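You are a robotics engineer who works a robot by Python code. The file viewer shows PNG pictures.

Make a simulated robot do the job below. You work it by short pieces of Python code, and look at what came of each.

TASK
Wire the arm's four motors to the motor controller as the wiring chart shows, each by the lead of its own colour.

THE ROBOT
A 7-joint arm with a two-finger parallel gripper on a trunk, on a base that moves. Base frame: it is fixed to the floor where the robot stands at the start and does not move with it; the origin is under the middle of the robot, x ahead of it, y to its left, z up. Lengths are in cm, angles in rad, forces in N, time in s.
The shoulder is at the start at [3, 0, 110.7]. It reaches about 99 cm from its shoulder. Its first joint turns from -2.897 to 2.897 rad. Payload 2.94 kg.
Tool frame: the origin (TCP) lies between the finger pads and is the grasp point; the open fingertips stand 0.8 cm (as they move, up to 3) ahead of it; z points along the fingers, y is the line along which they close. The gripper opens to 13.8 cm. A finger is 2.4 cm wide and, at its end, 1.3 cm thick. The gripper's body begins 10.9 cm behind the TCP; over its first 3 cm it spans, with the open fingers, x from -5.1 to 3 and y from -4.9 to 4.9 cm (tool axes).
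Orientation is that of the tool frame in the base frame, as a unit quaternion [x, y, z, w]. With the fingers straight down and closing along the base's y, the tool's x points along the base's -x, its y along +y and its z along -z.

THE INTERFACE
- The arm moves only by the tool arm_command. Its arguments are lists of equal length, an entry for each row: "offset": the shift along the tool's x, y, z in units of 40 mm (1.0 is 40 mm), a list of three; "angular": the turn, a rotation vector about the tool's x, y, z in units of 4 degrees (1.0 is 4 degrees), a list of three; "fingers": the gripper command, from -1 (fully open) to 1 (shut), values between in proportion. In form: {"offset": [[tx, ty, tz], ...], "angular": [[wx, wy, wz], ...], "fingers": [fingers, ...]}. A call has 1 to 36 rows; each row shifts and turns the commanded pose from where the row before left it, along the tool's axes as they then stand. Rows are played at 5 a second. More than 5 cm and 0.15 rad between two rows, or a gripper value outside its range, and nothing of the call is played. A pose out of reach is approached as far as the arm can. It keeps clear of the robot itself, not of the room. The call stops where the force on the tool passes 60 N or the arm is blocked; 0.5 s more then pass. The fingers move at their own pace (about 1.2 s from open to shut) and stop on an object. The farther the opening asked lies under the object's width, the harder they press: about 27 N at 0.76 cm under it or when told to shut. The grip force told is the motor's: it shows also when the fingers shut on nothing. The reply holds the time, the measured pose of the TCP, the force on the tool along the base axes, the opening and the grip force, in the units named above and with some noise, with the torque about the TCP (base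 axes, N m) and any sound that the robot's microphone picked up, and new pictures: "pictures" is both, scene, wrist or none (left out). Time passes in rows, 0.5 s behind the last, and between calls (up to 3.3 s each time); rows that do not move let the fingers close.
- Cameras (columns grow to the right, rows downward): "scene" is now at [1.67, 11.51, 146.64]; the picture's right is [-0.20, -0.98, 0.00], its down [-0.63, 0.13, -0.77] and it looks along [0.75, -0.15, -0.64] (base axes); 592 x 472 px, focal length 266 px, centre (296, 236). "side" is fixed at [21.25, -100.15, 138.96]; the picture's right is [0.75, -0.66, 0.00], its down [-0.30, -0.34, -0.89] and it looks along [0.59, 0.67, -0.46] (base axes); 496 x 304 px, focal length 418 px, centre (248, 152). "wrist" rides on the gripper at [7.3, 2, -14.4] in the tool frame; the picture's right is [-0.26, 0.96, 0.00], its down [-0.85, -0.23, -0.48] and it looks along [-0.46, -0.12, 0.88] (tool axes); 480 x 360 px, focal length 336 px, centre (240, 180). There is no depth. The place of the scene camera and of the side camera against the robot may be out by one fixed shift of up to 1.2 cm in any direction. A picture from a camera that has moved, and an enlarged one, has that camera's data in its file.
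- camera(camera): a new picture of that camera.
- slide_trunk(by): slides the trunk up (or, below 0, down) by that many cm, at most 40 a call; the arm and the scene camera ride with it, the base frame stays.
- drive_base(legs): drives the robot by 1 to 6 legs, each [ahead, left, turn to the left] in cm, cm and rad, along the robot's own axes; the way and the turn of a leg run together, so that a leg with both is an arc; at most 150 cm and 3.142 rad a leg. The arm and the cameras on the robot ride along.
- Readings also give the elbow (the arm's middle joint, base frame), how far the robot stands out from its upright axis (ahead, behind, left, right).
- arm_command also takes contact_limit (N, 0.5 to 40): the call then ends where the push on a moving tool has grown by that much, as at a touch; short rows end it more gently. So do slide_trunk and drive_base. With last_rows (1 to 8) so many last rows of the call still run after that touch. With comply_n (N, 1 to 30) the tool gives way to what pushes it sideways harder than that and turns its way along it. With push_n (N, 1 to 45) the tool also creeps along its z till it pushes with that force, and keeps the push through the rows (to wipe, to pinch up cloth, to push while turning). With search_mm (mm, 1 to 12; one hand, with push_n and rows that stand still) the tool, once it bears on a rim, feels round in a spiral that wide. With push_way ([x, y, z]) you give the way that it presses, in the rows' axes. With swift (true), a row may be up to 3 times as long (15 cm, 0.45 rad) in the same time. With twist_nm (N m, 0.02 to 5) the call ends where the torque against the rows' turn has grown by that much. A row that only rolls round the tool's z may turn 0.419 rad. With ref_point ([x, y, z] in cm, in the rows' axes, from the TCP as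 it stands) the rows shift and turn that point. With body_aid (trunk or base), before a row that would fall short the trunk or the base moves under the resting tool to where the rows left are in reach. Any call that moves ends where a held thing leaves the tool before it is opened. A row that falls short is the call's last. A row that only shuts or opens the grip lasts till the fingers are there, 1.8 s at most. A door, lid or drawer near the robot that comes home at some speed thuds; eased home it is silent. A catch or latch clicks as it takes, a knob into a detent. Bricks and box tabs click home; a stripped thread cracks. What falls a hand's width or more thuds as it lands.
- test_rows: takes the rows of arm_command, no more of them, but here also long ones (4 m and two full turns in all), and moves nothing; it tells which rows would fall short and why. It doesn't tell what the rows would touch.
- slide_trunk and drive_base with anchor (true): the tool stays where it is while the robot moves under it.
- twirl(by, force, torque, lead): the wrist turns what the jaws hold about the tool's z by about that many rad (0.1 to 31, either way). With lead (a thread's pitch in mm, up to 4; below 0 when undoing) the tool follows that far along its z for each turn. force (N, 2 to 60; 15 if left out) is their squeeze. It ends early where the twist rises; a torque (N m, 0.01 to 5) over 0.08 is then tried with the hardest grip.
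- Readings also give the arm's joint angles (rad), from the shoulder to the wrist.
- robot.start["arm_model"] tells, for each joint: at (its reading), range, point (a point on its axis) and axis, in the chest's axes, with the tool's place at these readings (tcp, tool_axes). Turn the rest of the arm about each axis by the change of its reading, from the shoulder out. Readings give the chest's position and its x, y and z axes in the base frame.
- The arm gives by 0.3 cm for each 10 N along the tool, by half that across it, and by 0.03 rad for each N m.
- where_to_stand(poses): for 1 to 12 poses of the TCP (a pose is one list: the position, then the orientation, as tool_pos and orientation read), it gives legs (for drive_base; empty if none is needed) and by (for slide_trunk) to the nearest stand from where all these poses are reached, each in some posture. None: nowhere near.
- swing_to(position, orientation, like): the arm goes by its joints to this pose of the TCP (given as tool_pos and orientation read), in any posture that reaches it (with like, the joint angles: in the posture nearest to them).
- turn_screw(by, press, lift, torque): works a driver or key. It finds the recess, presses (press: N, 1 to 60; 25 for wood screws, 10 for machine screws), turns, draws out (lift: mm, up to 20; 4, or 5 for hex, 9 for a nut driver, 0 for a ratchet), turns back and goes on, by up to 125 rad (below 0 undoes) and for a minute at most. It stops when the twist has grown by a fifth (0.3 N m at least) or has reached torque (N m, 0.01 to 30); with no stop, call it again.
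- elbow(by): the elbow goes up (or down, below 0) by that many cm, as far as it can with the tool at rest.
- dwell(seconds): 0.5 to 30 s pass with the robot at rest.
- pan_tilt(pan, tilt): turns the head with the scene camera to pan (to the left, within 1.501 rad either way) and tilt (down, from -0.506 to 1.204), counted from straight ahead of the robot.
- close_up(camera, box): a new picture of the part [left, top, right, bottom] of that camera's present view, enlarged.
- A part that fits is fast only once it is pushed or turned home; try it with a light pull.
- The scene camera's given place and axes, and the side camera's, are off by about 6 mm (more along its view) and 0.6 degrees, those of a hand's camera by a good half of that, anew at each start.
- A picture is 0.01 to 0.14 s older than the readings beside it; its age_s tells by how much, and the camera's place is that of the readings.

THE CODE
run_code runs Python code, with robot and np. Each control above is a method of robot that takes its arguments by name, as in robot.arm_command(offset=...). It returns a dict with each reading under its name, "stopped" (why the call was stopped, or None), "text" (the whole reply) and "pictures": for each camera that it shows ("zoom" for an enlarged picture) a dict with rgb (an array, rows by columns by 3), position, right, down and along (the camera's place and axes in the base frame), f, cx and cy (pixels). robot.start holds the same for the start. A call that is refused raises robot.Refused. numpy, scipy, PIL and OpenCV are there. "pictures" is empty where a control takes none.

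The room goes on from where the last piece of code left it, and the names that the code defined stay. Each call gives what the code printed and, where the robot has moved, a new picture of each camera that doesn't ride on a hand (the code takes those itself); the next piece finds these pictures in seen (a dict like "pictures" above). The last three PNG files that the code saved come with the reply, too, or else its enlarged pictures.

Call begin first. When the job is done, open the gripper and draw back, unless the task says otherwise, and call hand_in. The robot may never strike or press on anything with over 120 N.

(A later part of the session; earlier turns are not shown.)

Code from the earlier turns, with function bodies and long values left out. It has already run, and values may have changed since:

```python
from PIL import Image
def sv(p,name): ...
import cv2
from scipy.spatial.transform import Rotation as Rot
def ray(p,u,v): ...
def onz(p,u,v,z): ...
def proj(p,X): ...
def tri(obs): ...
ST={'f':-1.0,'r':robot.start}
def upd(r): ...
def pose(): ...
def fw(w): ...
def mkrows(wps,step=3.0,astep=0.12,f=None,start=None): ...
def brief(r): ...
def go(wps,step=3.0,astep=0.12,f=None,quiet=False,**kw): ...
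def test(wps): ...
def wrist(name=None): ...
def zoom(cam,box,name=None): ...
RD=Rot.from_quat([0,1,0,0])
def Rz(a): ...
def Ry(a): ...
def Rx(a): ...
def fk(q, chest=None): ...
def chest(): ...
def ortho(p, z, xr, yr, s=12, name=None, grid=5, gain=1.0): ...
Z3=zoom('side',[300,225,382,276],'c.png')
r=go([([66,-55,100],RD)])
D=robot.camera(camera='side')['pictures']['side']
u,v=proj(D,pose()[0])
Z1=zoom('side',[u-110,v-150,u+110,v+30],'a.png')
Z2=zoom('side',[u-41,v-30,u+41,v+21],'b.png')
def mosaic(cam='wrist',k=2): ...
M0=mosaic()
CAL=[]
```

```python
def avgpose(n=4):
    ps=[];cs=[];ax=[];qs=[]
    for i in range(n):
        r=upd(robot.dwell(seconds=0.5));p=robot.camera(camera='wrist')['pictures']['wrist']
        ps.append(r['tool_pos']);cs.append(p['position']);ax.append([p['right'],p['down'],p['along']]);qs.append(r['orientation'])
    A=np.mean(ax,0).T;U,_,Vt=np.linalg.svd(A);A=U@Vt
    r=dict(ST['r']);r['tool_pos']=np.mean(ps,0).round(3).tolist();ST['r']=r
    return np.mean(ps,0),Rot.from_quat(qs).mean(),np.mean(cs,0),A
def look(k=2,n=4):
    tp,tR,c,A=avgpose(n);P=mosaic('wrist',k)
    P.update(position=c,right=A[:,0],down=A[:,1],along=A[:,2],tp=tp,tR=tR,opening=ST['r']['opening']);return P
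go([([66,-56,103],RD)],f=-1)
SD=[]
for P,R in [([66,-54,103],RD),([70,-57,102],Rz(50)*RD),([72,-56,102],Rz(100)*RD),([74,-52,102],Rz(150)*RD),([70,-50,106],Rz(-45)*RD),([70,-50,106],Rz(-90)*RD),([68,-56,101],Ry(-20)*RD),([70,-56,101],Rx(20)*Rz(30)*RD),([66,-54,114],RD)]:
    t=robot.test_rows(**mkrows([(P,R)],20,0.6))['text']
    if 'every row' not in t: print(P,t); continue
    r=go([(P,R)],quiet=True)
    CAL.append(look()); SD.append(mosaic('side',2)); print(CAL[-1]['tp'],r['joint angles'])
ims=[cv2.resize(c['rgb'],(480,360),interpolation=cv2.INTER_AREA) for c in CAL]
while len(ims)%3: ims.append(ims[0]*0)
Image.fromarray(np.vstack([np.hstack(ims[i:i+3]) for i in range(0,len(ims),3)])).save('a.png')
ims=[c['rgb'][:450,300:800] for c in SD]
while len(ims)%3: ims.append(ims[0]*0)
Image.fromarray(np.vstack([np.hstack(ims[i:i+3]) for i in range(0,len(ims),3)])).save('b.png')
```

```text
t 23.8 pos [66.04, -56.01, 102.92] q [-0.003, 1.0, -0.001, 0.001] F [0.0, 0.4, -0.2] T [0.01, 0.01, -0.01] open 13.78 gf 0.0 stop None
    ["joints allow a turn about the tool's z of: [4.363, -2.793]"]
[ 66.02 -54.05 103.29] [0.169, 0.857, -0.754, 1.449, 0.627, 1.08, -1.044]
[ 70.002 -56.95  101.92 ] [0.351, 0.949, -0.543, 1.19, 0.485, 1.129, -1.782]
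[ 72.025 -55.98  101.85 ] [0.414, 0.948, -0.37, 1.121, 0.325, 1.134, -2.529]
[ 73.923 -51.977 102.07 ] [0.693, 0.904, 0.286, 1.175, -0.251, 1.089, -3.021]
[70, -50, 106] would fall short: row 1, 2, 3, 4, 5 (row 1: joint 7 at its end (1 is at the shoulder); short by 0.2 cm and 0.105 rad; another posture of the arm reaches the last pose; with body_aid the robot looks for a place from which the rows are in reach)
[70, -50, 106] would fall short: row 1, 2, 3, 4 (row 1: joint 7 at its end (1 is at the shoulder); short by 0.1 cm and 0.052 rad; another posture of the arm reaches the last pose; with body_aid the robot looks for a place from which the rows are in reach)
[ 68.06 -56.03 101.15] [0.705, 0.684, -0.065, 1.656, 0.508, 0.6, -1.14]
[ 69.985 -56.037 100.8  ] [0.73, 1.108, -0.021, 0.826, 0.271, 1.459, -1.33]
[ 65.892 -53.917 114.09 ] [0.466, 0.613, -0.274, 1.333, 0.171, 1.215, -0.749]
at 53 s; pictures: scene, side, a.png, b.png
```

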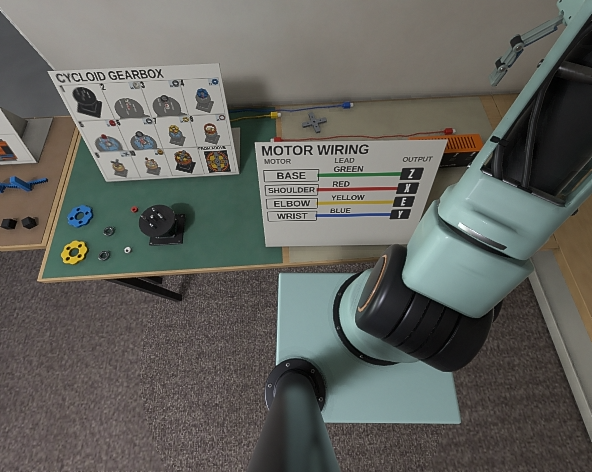

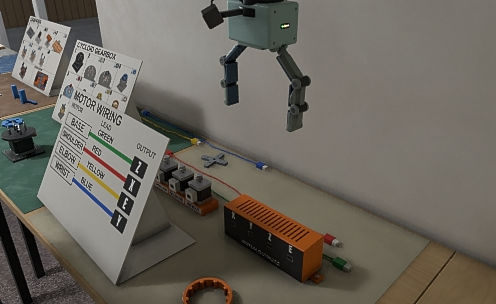

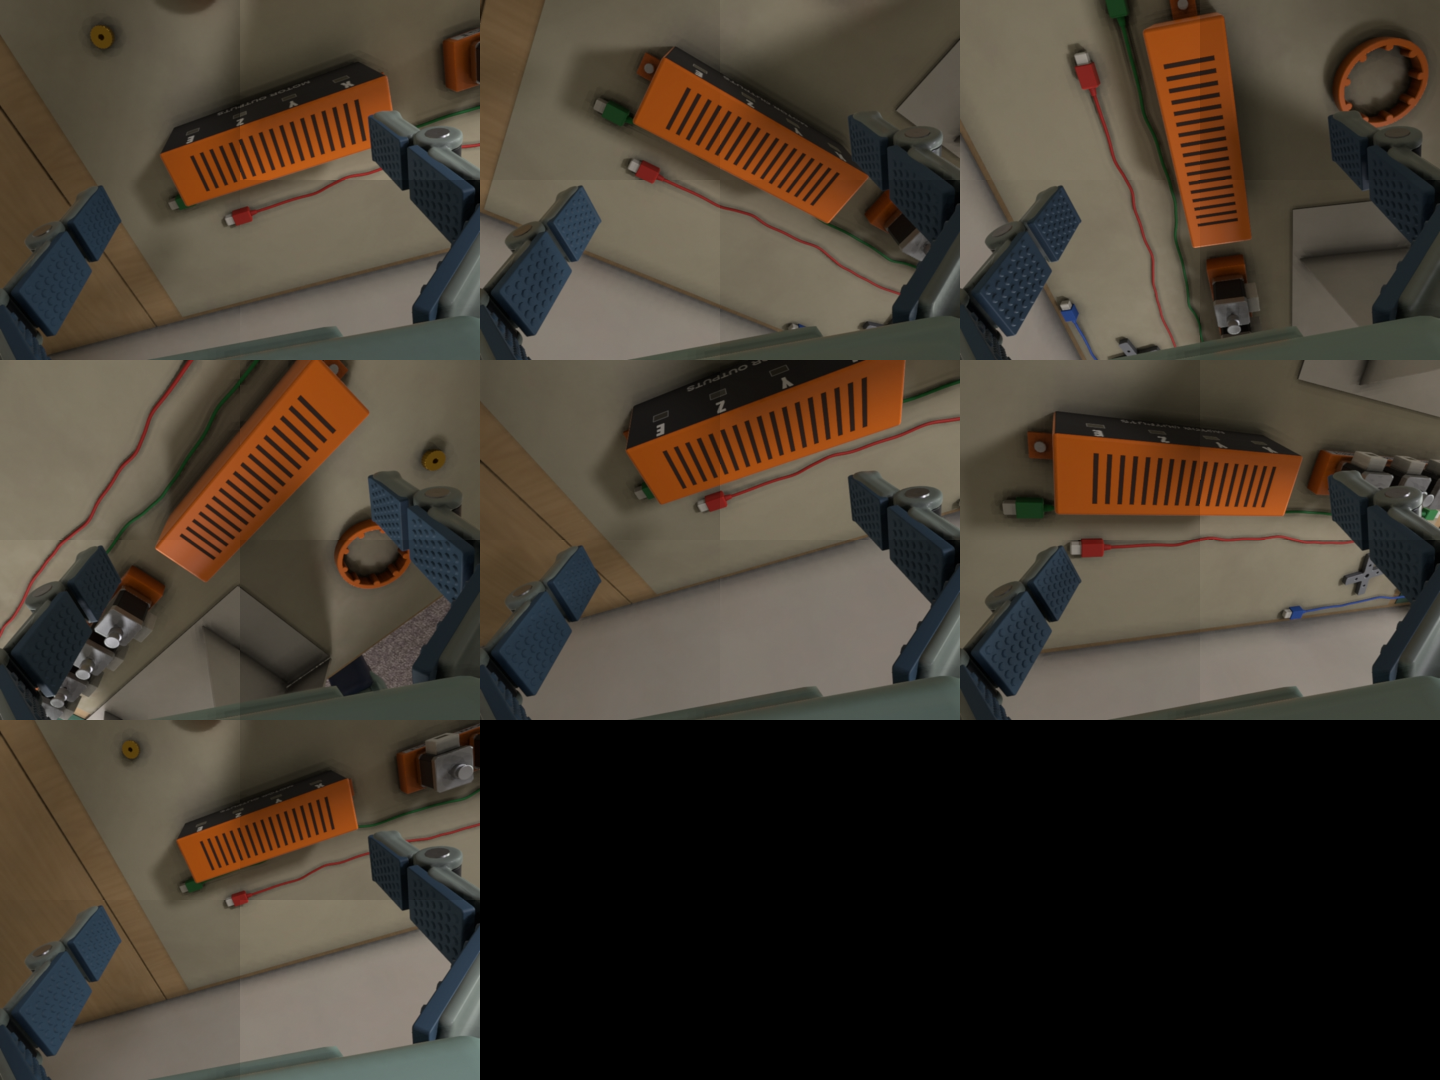

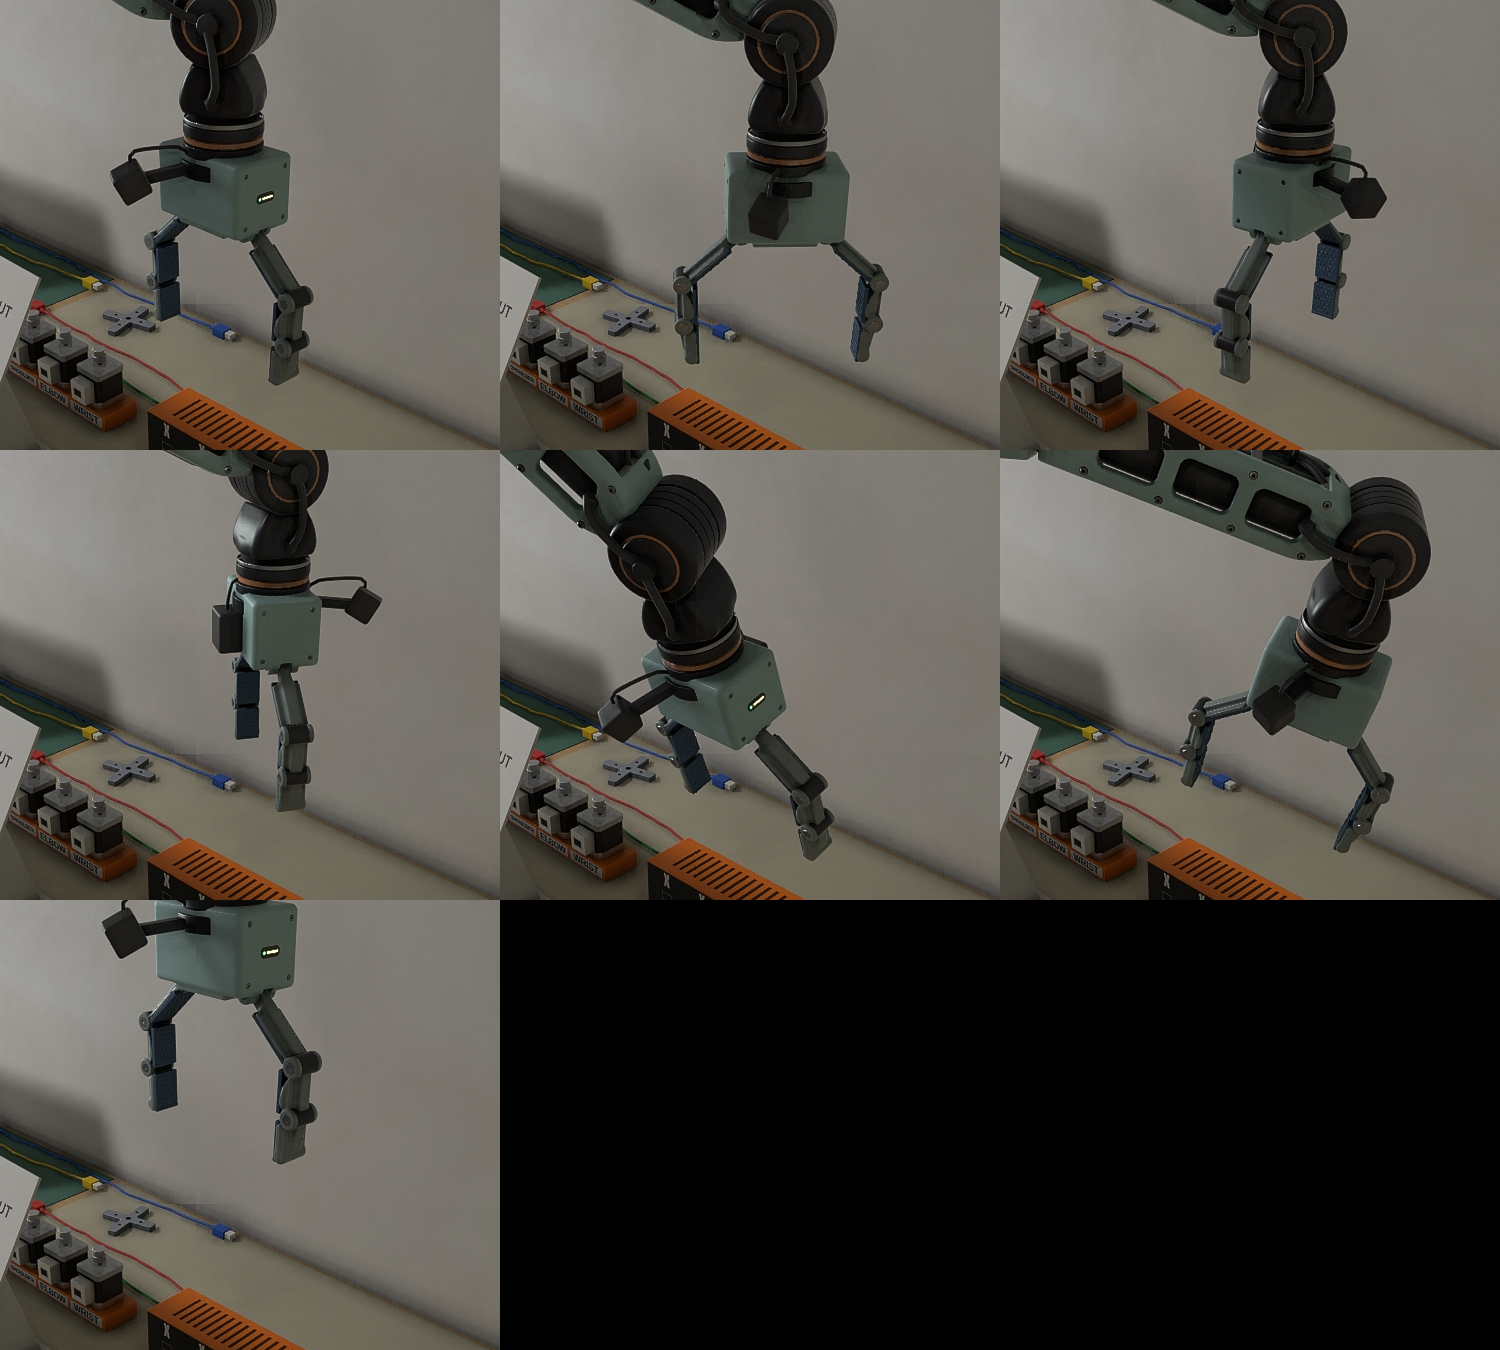

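```python
from scipy import ndimage as ndi
from scipy.optimize import least_squares
def slits(p,z=89.0,xr=(64,80),yr=(-68,-36),s=40):
    im=ortho(p,z,xr,yr,s,grid=0).astype(float)
    o=im[...,0]-im[...,2]
    m=(o>55)&(im[...,0]>1.5*im[...,1])
    lab,n=ndi.label(m);sz=ndi.sum(m,lab,range(1,n+1));big=lab==(1+np.argmax(sz))
    fill=ndi.binary_fill_holes(big)
    ref=ndi.gaussian_filter(o*big,25)/np.maximum(ndi.gaussian_filter(big*1.,25),1e-3)
    holes=fill&(o<0.6*ref)&ndi.binary_erosion(fill,iterations=6)
    lab,n=ndi.label(holes);out=[]
    for i in range(1,n+1):
        v,u=np.nonzero(lab==i)
        if not 0.8*s*s<len(u)<3.5*s*s: continue
        P=np.stack([xr[1]-(v+.5)/s,yr[1]-(u+.5)/s],1);c=P.mean(0);w,V=np.linalg.eigh(np.cov(P.T));d=V[:,1]*np.sign(V[0,1]);h=np.sqrt(3*w[1])
        out.append((c,d,h))
    out.sort(key=lambda t:t[0][1])
    return [[proj(p,[*(c+sg*h*d),z]) for sg in(-1,1)] for c,d,h in out],out
OB=[]
for c in CAL:
    uv,o=slits(c);OB.append(np.array(uv));print(len(uv),o[0][0],o[-1][0],o[0][2],o[-1][2])
```

```text
17 [ 72.119 -59.674] [ 70.815 -44.35 ] 1.9943894798151847 1.9863726904728325
17 [ 72.369 -59.64 ] [ 71.156 -44.351] 1.985564036216075 1.9740889330792488
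17 [ 72.411 -59.216] [ 71.14  -43.822] 1.988383255016072 1.9762367400724539
17 [ 72.249 -58.935] [ 70.96  -43.605] 1.9849778353487815 1.9796328840630022
17 [ 72.128 -59.859] [ 70.856 -44.562] 2.0026350809587488 1.980114093121934
17 [ 72.287 -59.796] [ 71.069 -44.583] 1.9933292352005825 1.9702863848259475
17 [ 72.269 -59.894] [ 71.004 -44.398] 1.9933629331784837 1.974424572570206
at 53 s; pictures: none, as the robot has not moved
```

```python
def corr(p,d):
    A=np.array([p['right'],p['down'],p['along']]).T
    B=A@Rot.from_rotvec(d[:3]).as_matrix()
    q=dict(p);q.update(position=np.array(p['position'])+A@d[3:6],right=B[:,0],down=B[:,1],along=B[:,2]);return q
X0=np.array([[onz(CAL[0],*uv,89) for uv in e] for e in OB[0]]).reshape(-1,3)
NV=len(CAL)
def res(x):
    d=x[:6];X=x[6:6+102].reshape(-1,3);e=x[108:].reshape(NV,6);o=[]
    for c,ob,ei in zip(CAL,OB,e): o.append((proj(corr(c,d+ei),X)-ob.reshape(-1,2)).ravel()/0.4)
    o.append((e[:,:3]/0.0005).ravel());o.append((e[:,3:]/0.03).ravel());o.append(d[:3]/0.008);o.append(d[3:]/0.4)
    return np.concatenate(o)
s=least_squares(res,np.r_[np.zeros(6),X0.ravel(),np.zeros(6*NV)])
DW=s.x[:6];XS=s.x[6:108].reshape(17,2,3)
cov=np.linalg.inv(s.jac.T@s.jac)
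print('d',DW[:3]*57.3,DW[3:],'sd',np.sqrt(np.diag(cov))[:6]*[57.3,57.3,57.3,1,1,1],'rms',np.sqrt(np.mean(s.fun[:NV*68]**2))*0.4)
print(s.x[108:].reshape(NV,6)*[57.3,57.3,57.3,1,1,1]);print(XS[[0,8,16]], np.sqrt(np.diag(cov))[6:9])
dd=XS[-1].mean(0)-XS[0].mean(0);print('yaw',np.degrees(np.arctan2(-dd[0],dd[1])))
```

```text
d [0.406 0.009 0.47 ] [ 0.253 -0.108 -0.49 ] sd [0.07  0.108 0.178 0.055 0.058 0.094] rms 0.1443844128994395
[[-0.007 -0.029  0.012 -0.052  0.015 -0.001]
 [-0.012  0.025 -0.038  0.023  0.039 -0.021]
 [ 0.019 -0.021  0.024 -0.011 -0.033  0.017]
 [ 0.001  0.002 -0.002  0.008 -0.001 -0.007]
 [ 0.029  0.002 -0.005 -0.001 -0.046 -0.012]
 [-0.016  0.011  0.025  0.029  0.023  0.022]
 [-0.011  0.01  -0.013  0.006  0.004 -0.001]]
[[[ 70.026 -59.745  88.312]
  [ 74.133 -59.443  88.315]]

 [[ 69.44  -51.81   88.324]
  [ 73.529 -51.51   88.339]]

 [[ 68.861 -43.879  88.337]
  [ 72.933 -43.581  88.347]]] [0.03  0.032 0.106]
yaw 4.264602707303998
at 53 s; pictures: none, as the robot has not moved
```

```python
def L(k=2,n=4): return corr(look(k,n),DW)
CALc=[corr(c,DW) for c in CAL]
MV=[]
go([([68,-45,110],Rz(10)*RD)],f=fw(7))
for P,R in [([68,-30,102],Rz(15)*RD),([68,-12,102],Rz(15)*RD),([68,-10,101],Rz(80)*RD),([68,-26,101],Rz(80)*RD),([69,-24,102],Rz(-60)*RD),([69,-8,102],Rz(-60)*RD)]:
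    t=robot.test_rows(**mkrows([(P,R)],20,0.6))['text']
    if 'every row' not in t: print(P,t); continue
    r=go([(P,R)],quiet=True)
    MV.append(L(3)); print(MV[-1]['tp'],r['joint angles'],r['elbow'])
ims=[cv2.resize(c['rgb'],(640,480),interpolation=cv2.INTER_AREA) for c in MV]
Image.fromarray(np.vstack([np.hstack(ims[i:i+2]) for i in range(0,len(ims),2)])).save('a.png')
```

```text
t 54.2 pos [67.93, -44.98, 109.97] q [-0.086, 0.996, -0.001, 0.001] F [0.2, 0.8, -0.6] T [-0.01, 0.0, -0.01] open 6.96 gf 0.1 stop None
    ["joints allow a turn about the tool's z of: [4.363, -2.967]"]
[ 67.812 -30.067 101.925] [0.101, 0.559, -0.141, 1.806, 0.108, 0.785, -0.564] [41.92, -22.47, 151.56]
[ 68.01  -11.967 101.93 ] [-0.246, 0.55, -0.105, 1.813, 0.079, 0.78, -0.164] [41.08, -15.06, 151.44]
[ 68.04 -10.07 101.05] [-0.093, 0.574, 0.141, 1.803, -0.113, 0.773, -1.107] [42.36, -17.21, 150.61]
[ 68.04  -26.032 101.11 ] [0.23, 0.56, 0.133, 1.827, -0.101, 0.761, -1.442] [41.55, -24.58, 151.56]
[ 68.92 -24.02 101.85] [-0.265, 0.606, -0.457, 1.789, 0.349, 0.834, 0.693] [42.59, -15.26, 150.42]
[ 69.02  -8.   101.98] [-0.564, 0.623, -0.431, 1.745, 0.33, 0.843, 1.033] [40.72, -8.74, 150.08]
at 80 s; pictures: scene, side, a.png
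```

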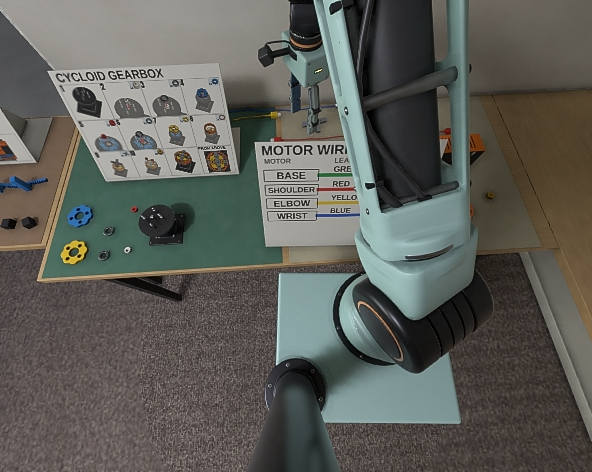

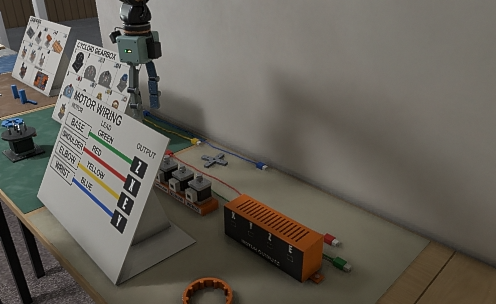

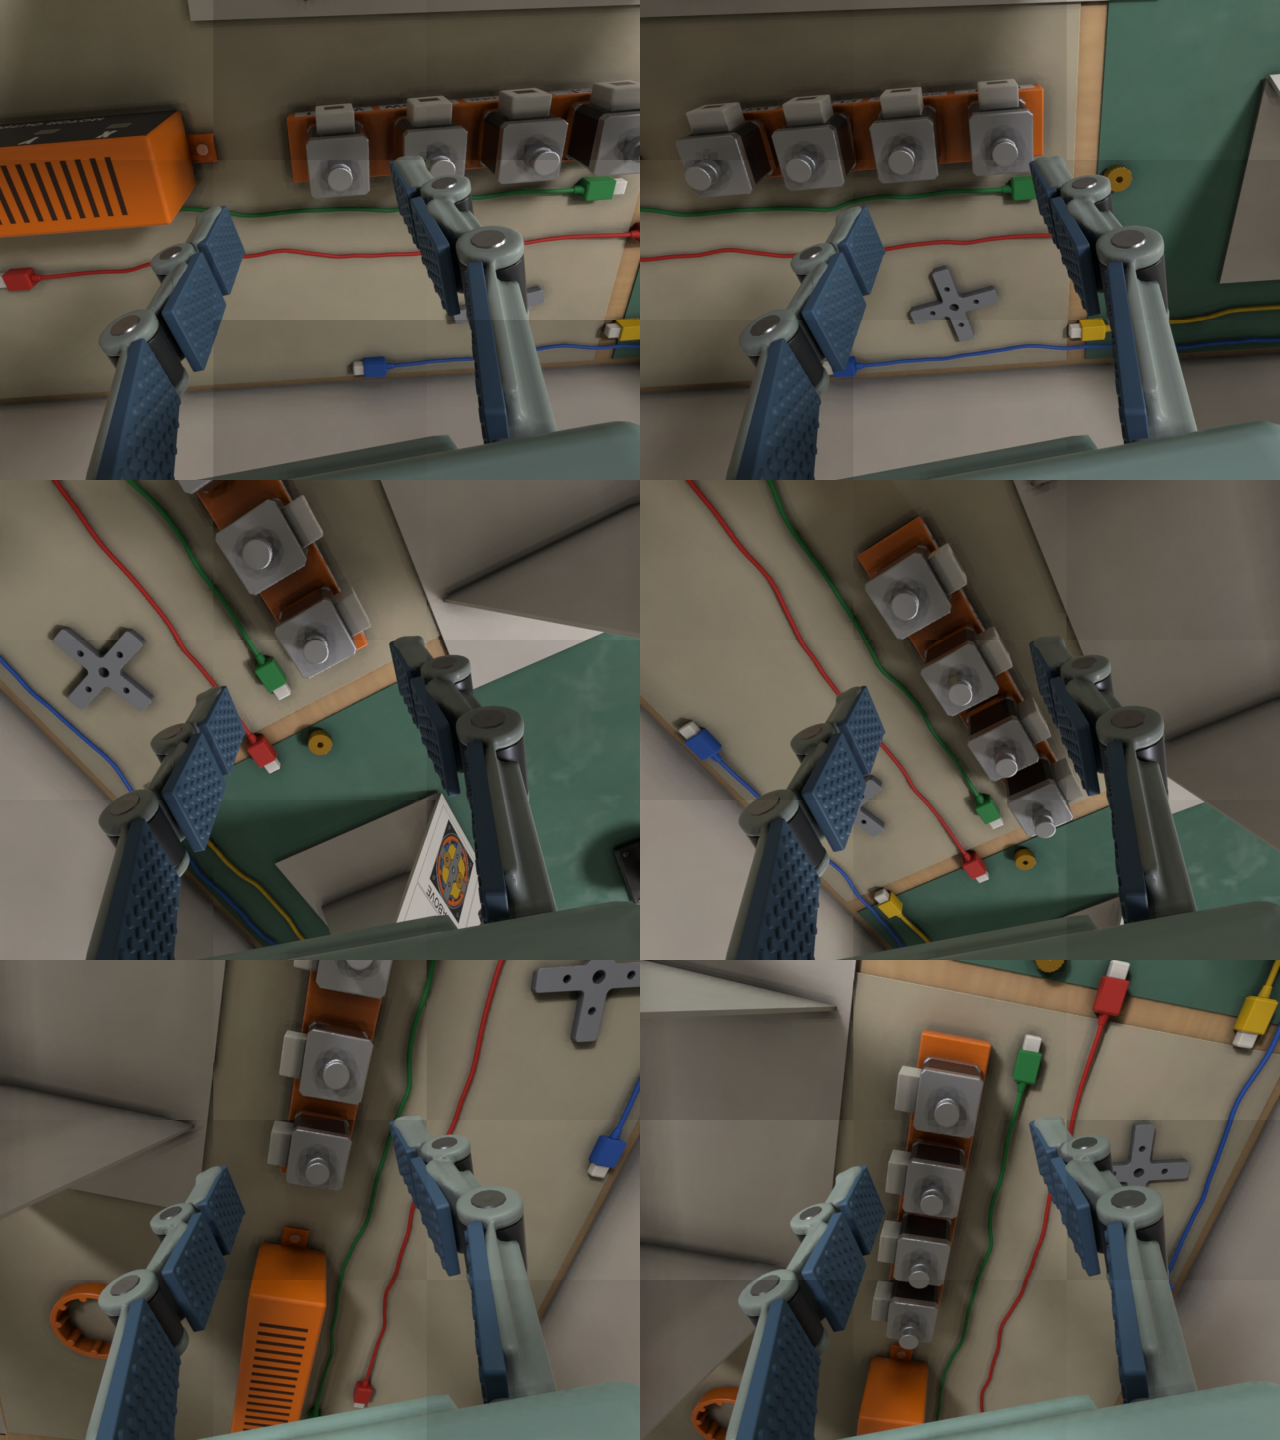

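```python
def crop(p,box,k=4,name=None,tick=20,gain=1.0,pts=None,lines=None):
    l,t,r_,b=[int(x) for x in box];src=np.asarray(p['rgb']).astype('uint8')
    M=np.array([[k,0,-l*k+(k-1)/2],[0,k,-t*k+(k-1)/2]],float)
    im=cv2.warpAffine(src,M,(int((r_-l)*k),int((b-t)*k)),flags=cv2.INTER_CUBIC)
    im=np.clip(255*(im/255.*gain)**0.85,0,255).astype('uint8')
    if tick:
        for u in range(-(-l//tick)*tick,r_,tick):
            x=int((u-l)*k);cv2.line(im,(x,0),(x,6),(255,255,0),1);cv2.putText(im,str(u),(x+1,17),0,0.35,(255,255,0),1)
        for v in range(-(-t//tick)*tick,b,tick):
            y=int((v-t)*k);cv2.line(im,(0,y),(6,y),(255,255,0),1);cv2.putText(im,str(v),(8,y+4),0,0.35,(255,255,0),1)
    if pts is not None:
        for X in np.atleast_2d(pts):
            u,v=proj(p,X);cv2.drawMarker(im,(int((u-l)*k),int((v-t)*k)),(255,0,255),cv2.MARKER_CROSS,9,1)
    if lines is not None:
        for Ln in lines:
            uv=(proj(p,np.array(Ln))-[l,t])*k-0.5
            cv2.polylines(im,[np.round(uv*16).astype(np.int32)],False,(0,255,255),1,cv2.LINE_AA,4)
    if name: Image.fromarray(im).save(name)
    return im
def planeimg(p,o,ex,ey,w,h,s=60,gain=1.0,grid=1.0):
    # centre o, ex to the right, ey up
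    a=(np.arange(int(w*s))+.5)/s-w/2;b=h/2-(np.arange(int(h*s))+.5)/s
    A,B=np.meshgrid(a,b);P=np.array(o)+A[...,None]*np.array(ex)+B[...,None]*np.array(ey)
    uv=proj(p,P.reshape(-1,3)).reshape(*A.shape,2).astype(np.float32)-0.5
    im=cv2.remap(np.asarray(p['rgb']).astype('uint8'),uv[...,0],uv[...,1],cv2.INTER_CUBIC)
    im=np.clip(255*(im/255.*gain)**0.85,0,255).astype('uint8')
    if grid:
        ov=im.copy()
        for x in np.arange(-np.floor(w/2/grid),np.floor(w/2/grid)+.1)*grid: cv2.line(ov,(int((x+w/2)*s),0),(int((x+w/2)*s),im.shape[0]),(255,0,255) if abs(x)<1e-6 else (0,255,255),1)
        for y in np.arange(-np.floor(h/2/grid),np.floor(h/2/grid)+.1)*grid: cv2.line(ov,(0,int((h/2-y)*s)),(im.shape[1],int((h/2-y)*s)),(255,0,255) if abs(y)<1e-6 else (0,255,255),1)
        im=cv2.addWeighted(im,0.7,ov,0.3,0)
    return im
def save(ims,name,cols=None):
    if cols is None: cols=len(ims)
    H=max(i.shape[0] for i in ims);W=max(i.shape[1] for i in ims)
    ims=[np.pad(i,((0,H-i.shape[0]),(0,W-i.shape[1]),(0,0))) for i in ims]
    while len(ims)%cols: ims.append(ims[0]*0)
    Image.fromarray(np.vstack([np.hstack(ims[i:i+cols]) for i in range(0,len(ims),cols)])).save(name)
save([crop(MV[0],[680,160,1060,330],4,gain=1.3),crop(MV[0],[1060,160,1440,330],4,gain=1.3)],'a.png',1)
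save([crop(MV[1],[80,160,460,330],4,gain=1.3),crop(MV[1],[500,160,880,330],4,gain=1.3)],'b.png',1)
ZS=zoom('side',[150,160,232,211]); crop(ZS,[0,40,330,304],4,'c.png',gain=1.4)
```

```text
at 80 s; pictures: a.png, b.png, c.png
```

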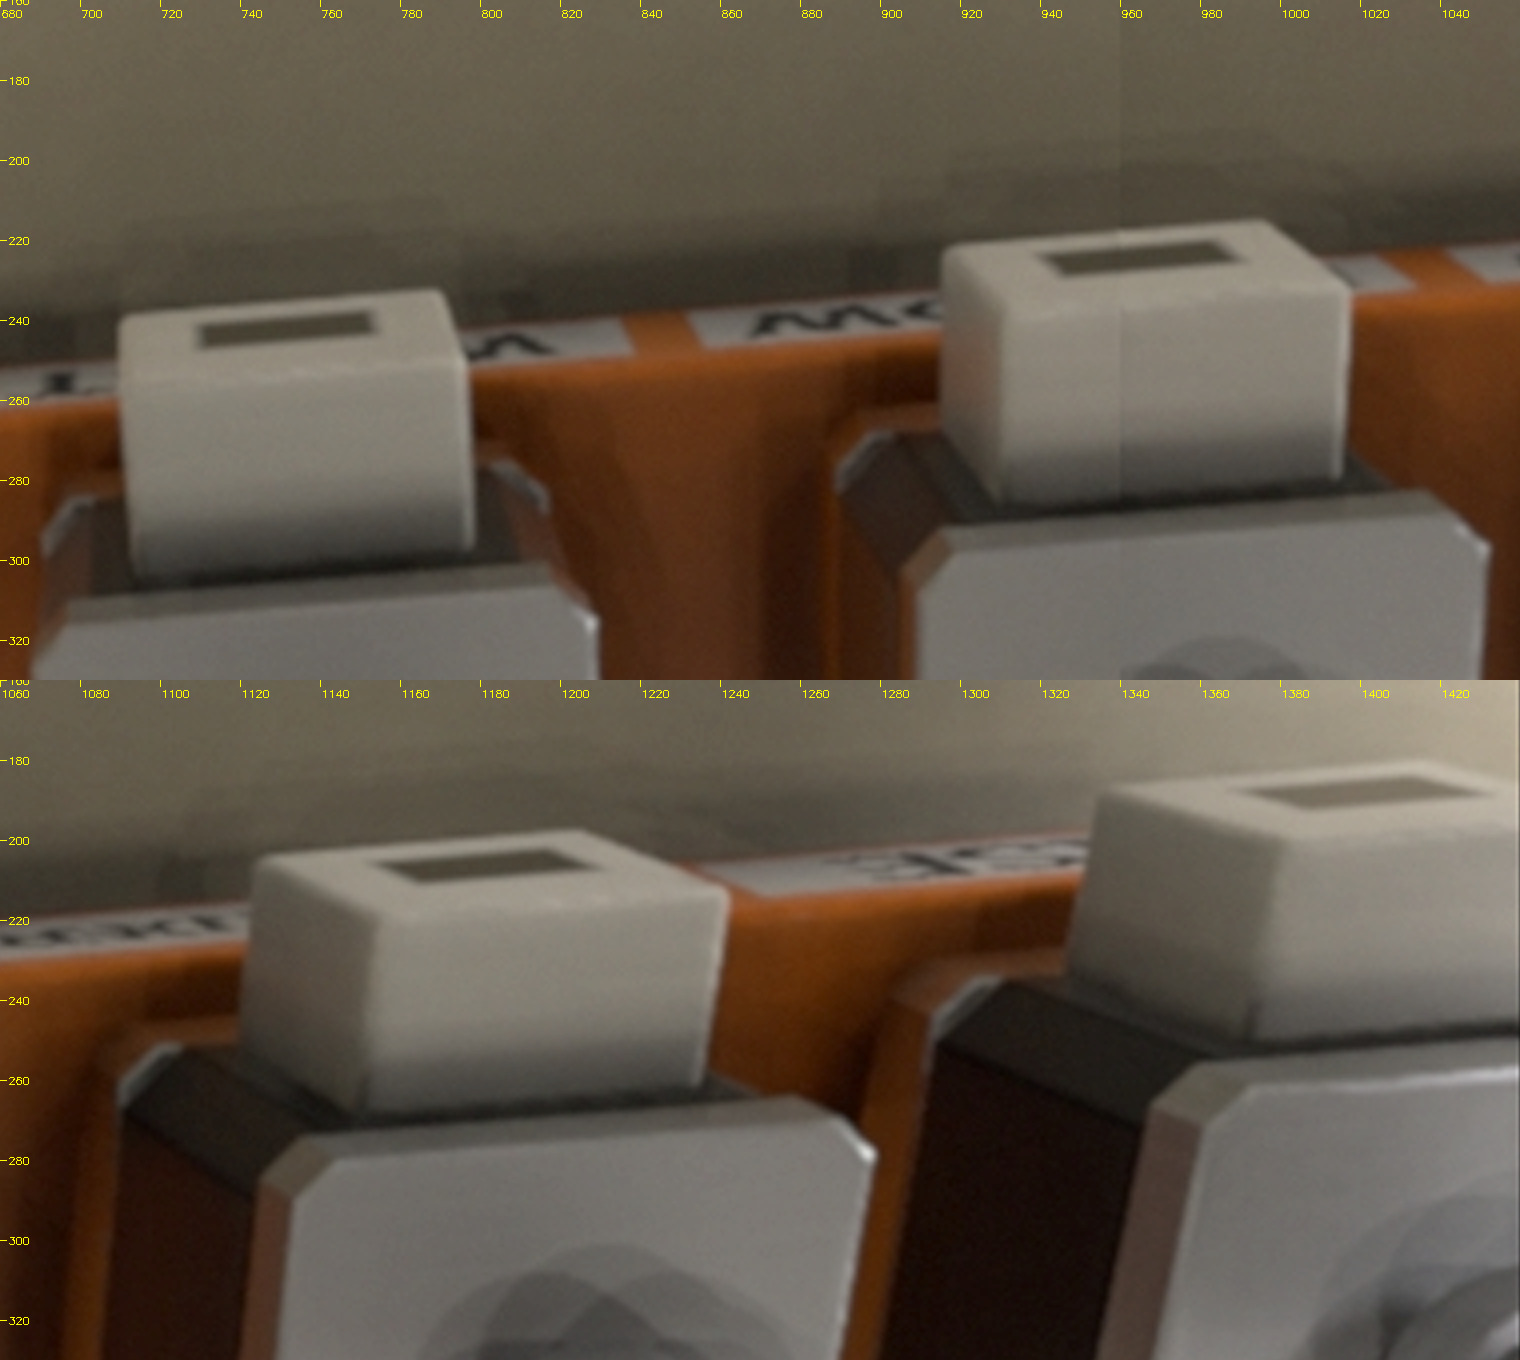

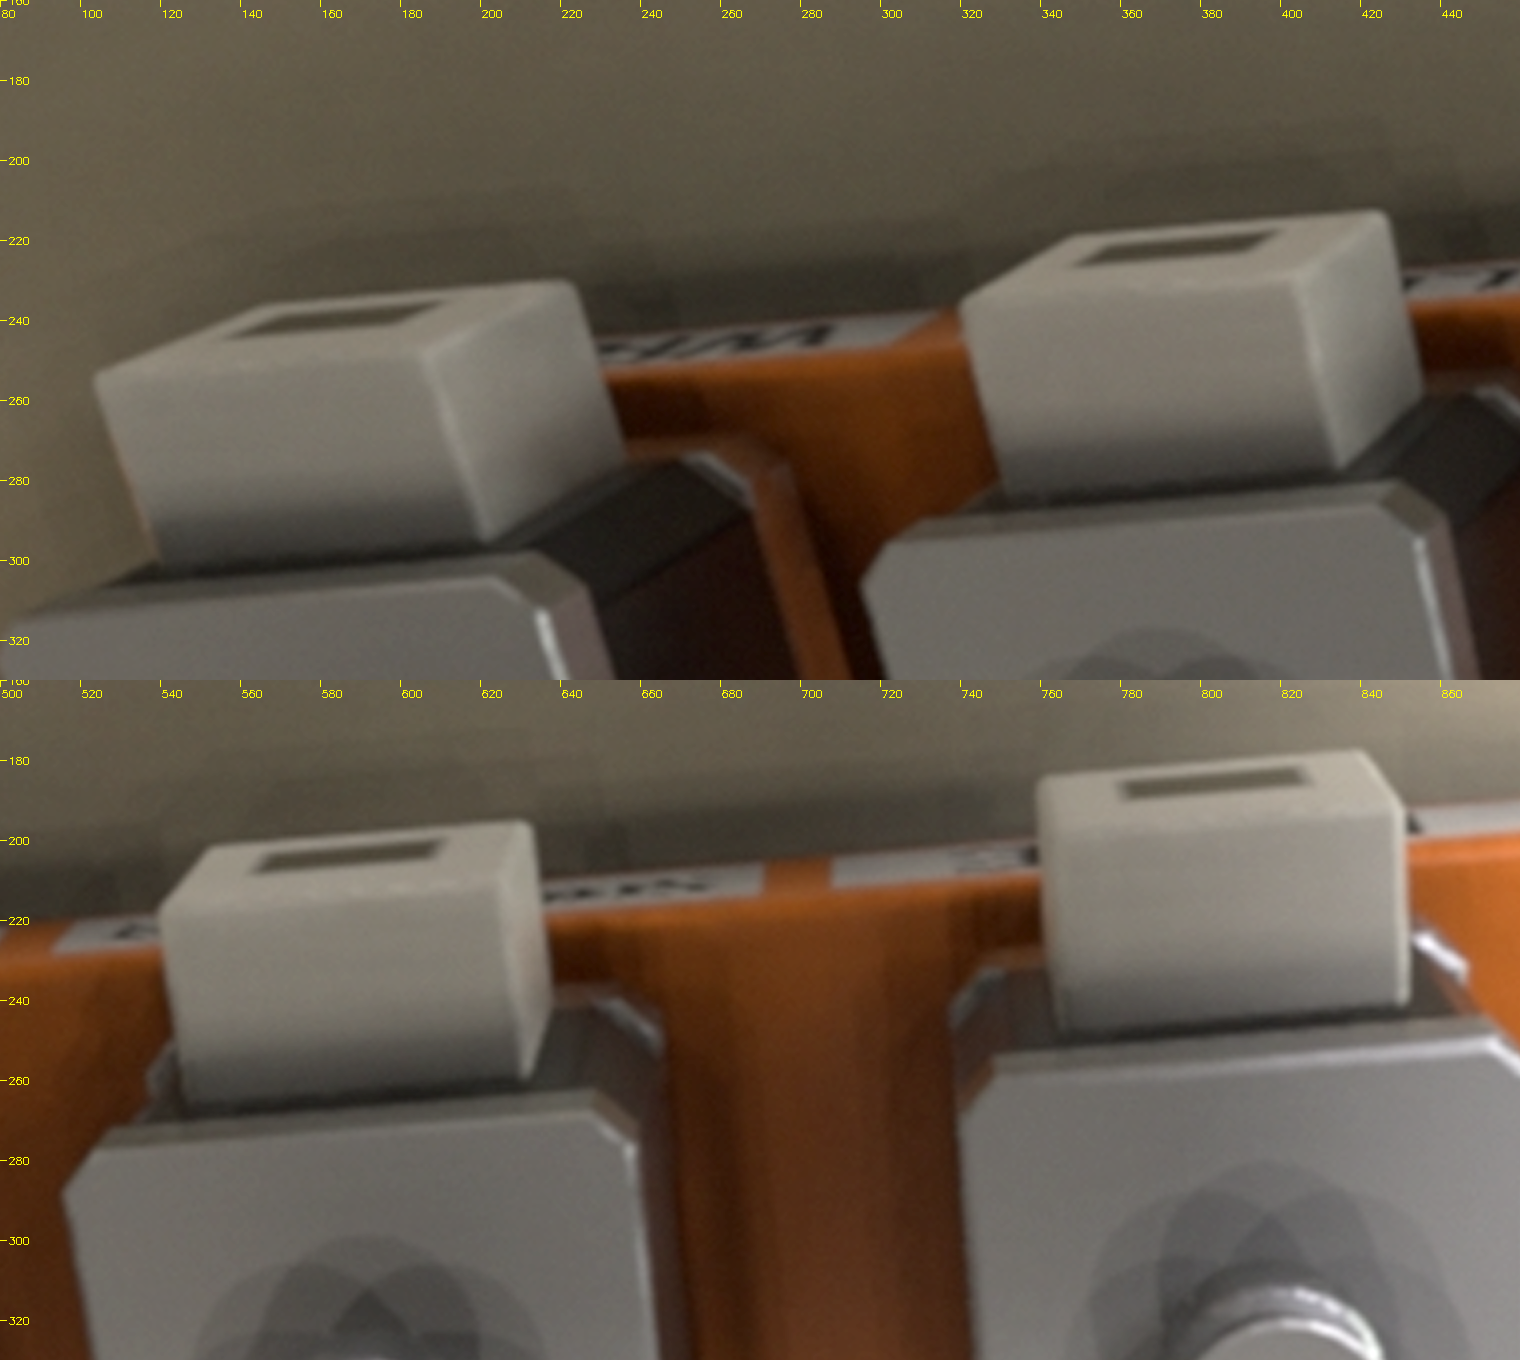

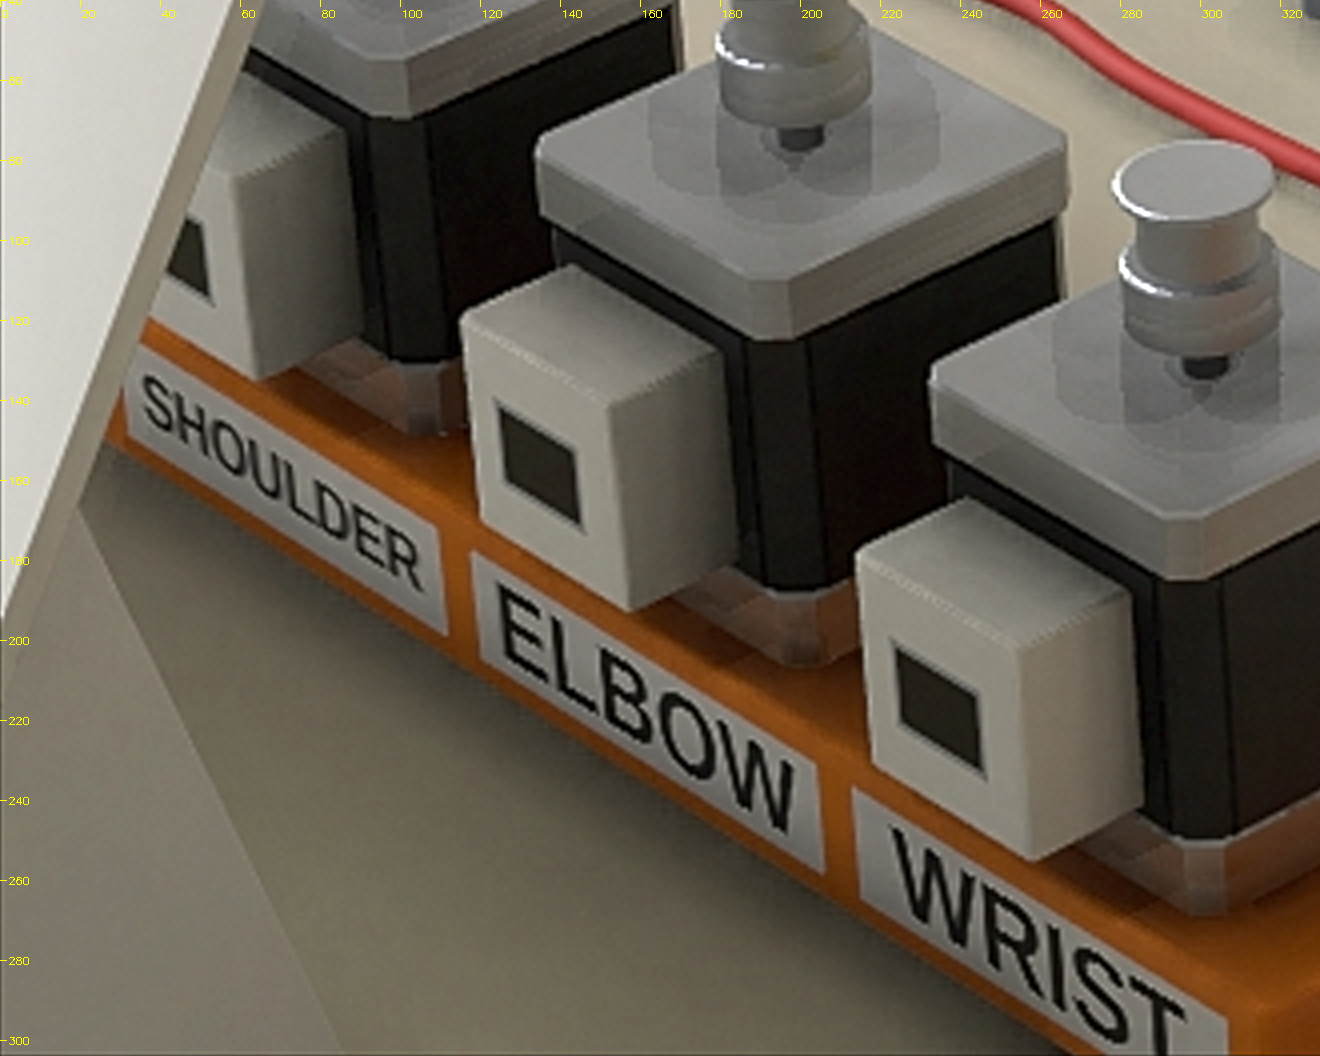

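```python
ob0={'WRIST':(751.75,242.5),'ELBOW':(965.25,224.6),'SHOULDER':(1180.5,206.6),'BASE':(1400.5,188.25)}
ob1={'WRIST':(164.25,240.1),'ELBOW':(373.75,222.25),'SHOULDER':(587.75,204.1),'BASE':(803.5,186.0)}
SK={}
for k in ob0:
    SK[k],e=tri([(MV[0],*ob0[k]),(MV[1],*ob1[k])]);print(k,SK[k],e)
dd=SK['BASE']-SK['WRIST'];print('yaw',np.degrees(np.arctan2(-dd[0],dd[1])),np.linalg.norm(dd)/3)
yc=4.26;nC=Rz(yc).apply([1,0,0]);tC=Rz(yc).apply([0,1,0])
cC=XS[8].mean(0)-3.1*nC;cC[2]=84.5;print(cC)
ZC=zoom('side',[222,200,312,280])
save([planeimg(p,cC,-tC,[0,0,1],24,9,50,1.6) for p in (CALc[0],CALc[4],CALc[5],ZC)],'a.png',1)
```

```text
WRIST [ 66.593 -28.918  84.858] [0.018868378069365806, 0.01886837806936797]
ELBOW [ 66.105 -22.364  84.89 ] [0.021787407408534947, 0.02178740740853118]
SHOULDER [ 65.644 -15.795  84.779] [0.027685373349004616, 0.027685373349008696]
BASE [65.157 -9.232 84.832] [0.02747246047120692, 0.027472460471191118]
yaw 4.172329040567858 6.5795553760216485
[ 68.393 -51.891  84.5  ]
at 80 s; pictures: a.png
```

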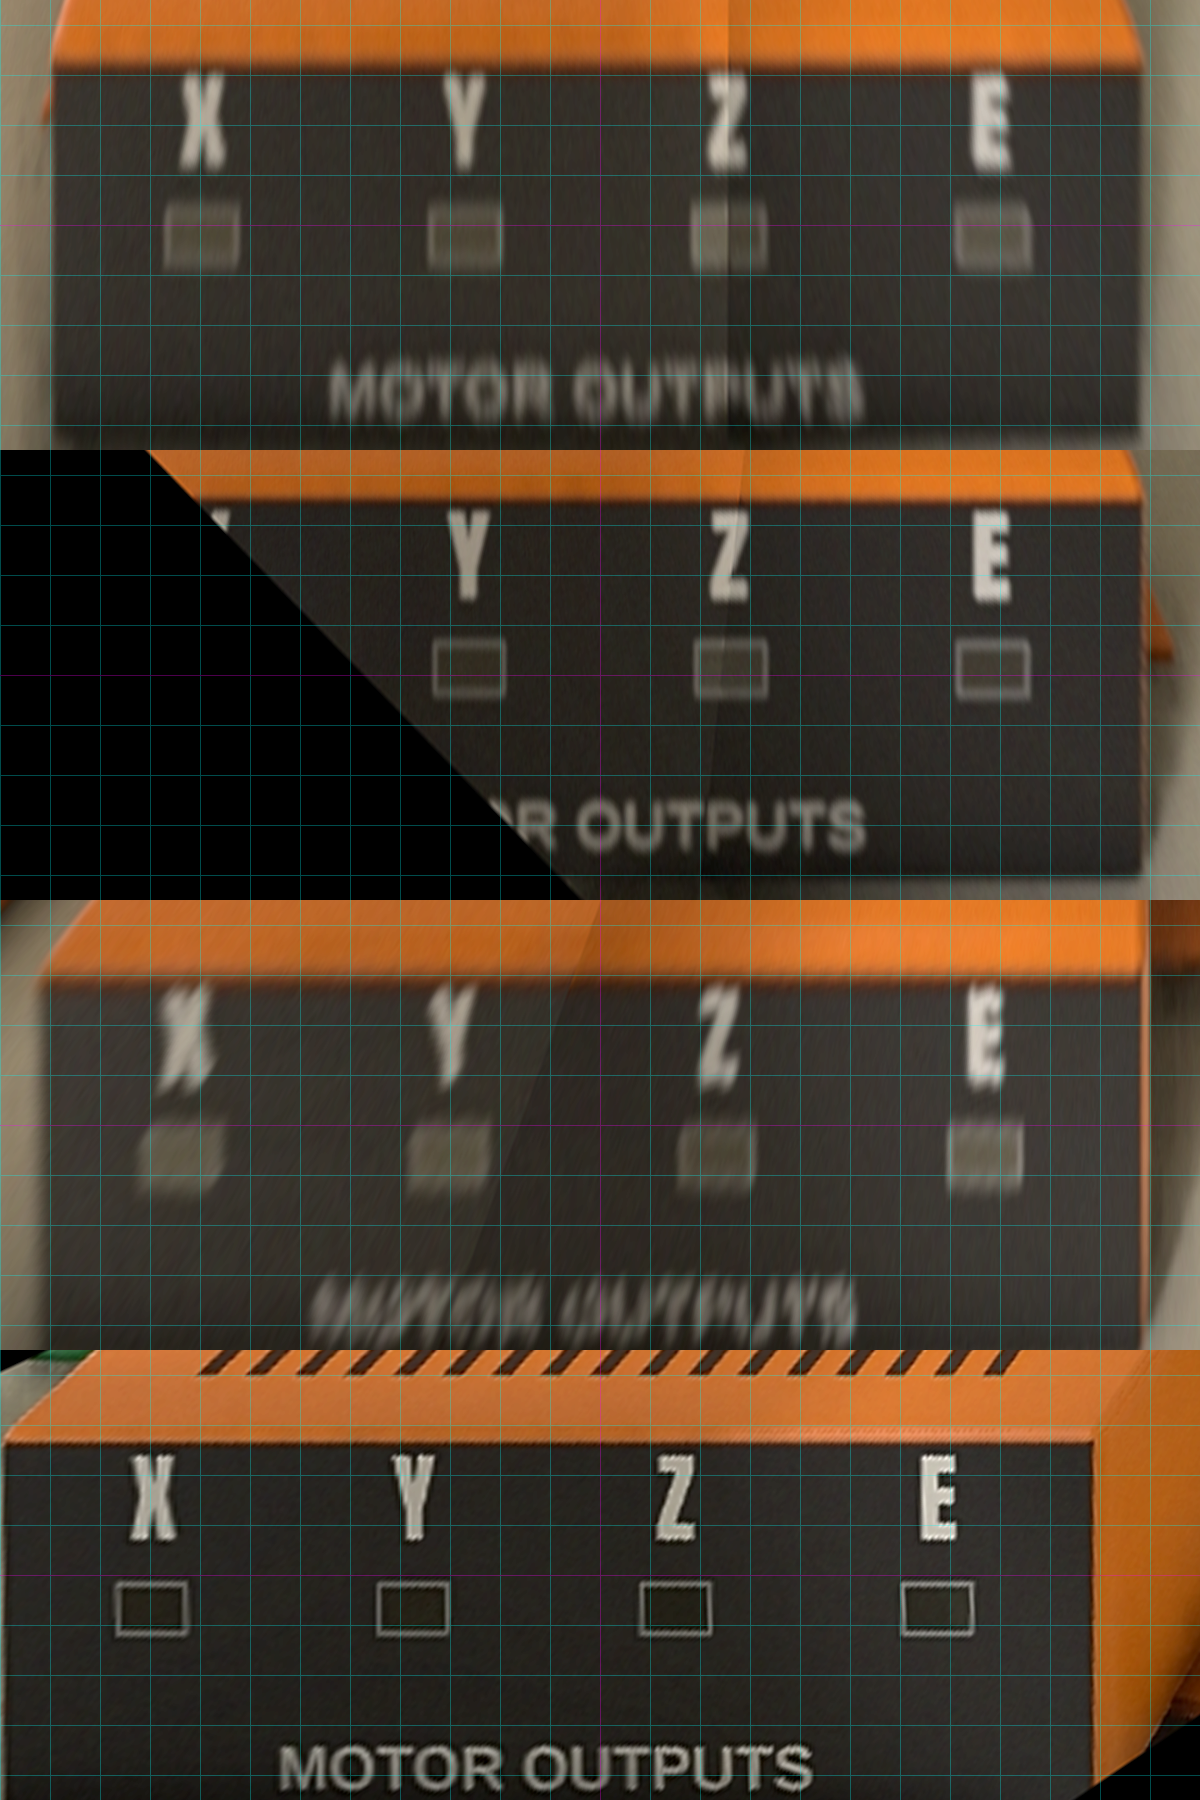

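```python
def pp(p,u,v,o=cC,ex=-tC,ey=np.array([0,0,1.]),w=24,h=9,s=50): return proj(p,o+(u/s-w/2)*ex+(h/2-v/s)*ey)
obs={'X':[(CALc[0],202,236),(CALc[5],182,255)],'Y':[(CALc[0],465.5,236),(CALc[4],469,218.5),(CALc[5],449,256)],'Z':[(CALc[0],729,236.5),(CALc[4],731,219),(CALc[5],717,256)],'E':[(CALc[0],993,237),(CALc[4],993,219.5),(CALc[5],985.5,256)]}
for k,o in obs.items():
    SK[k],e=tri([(p,*pp(p,u,v)) for p,u,v in o]);print(k,SK[k],np.round(e,3),(SK[k]-cC)@nC,(SK[k]-cC)@tC)
# side camera
DS4=mosaic('side',4)
uv,o=slits(DS4,z=88.33,xr=(62,82),yr=(-70,-34));print(len(uv))
save([ortho(DS4,88.33,(62,82),(-70,-34),30,grid=0)],'a.png')
```

```text
X [ 67.654 -44.06   84.714] [0.028 0.028] -0.15601907974739582 7.863476947326041
Y [ 68.028 -49.3    84.877] [0.049 0.061 0.058] -0.17201880790709856 2.610253382682229
Z [ 68.414 -54.47   84.866] [0.056 0.063 0.057] -0.1711839017299441 -2.5738340635592327
E [ 68.803 -59.648  84.846] [0.059 0.062 0.058] -0.16735892704023622 -7.767004307025997
17
at 80 s; pictures: a.png
```

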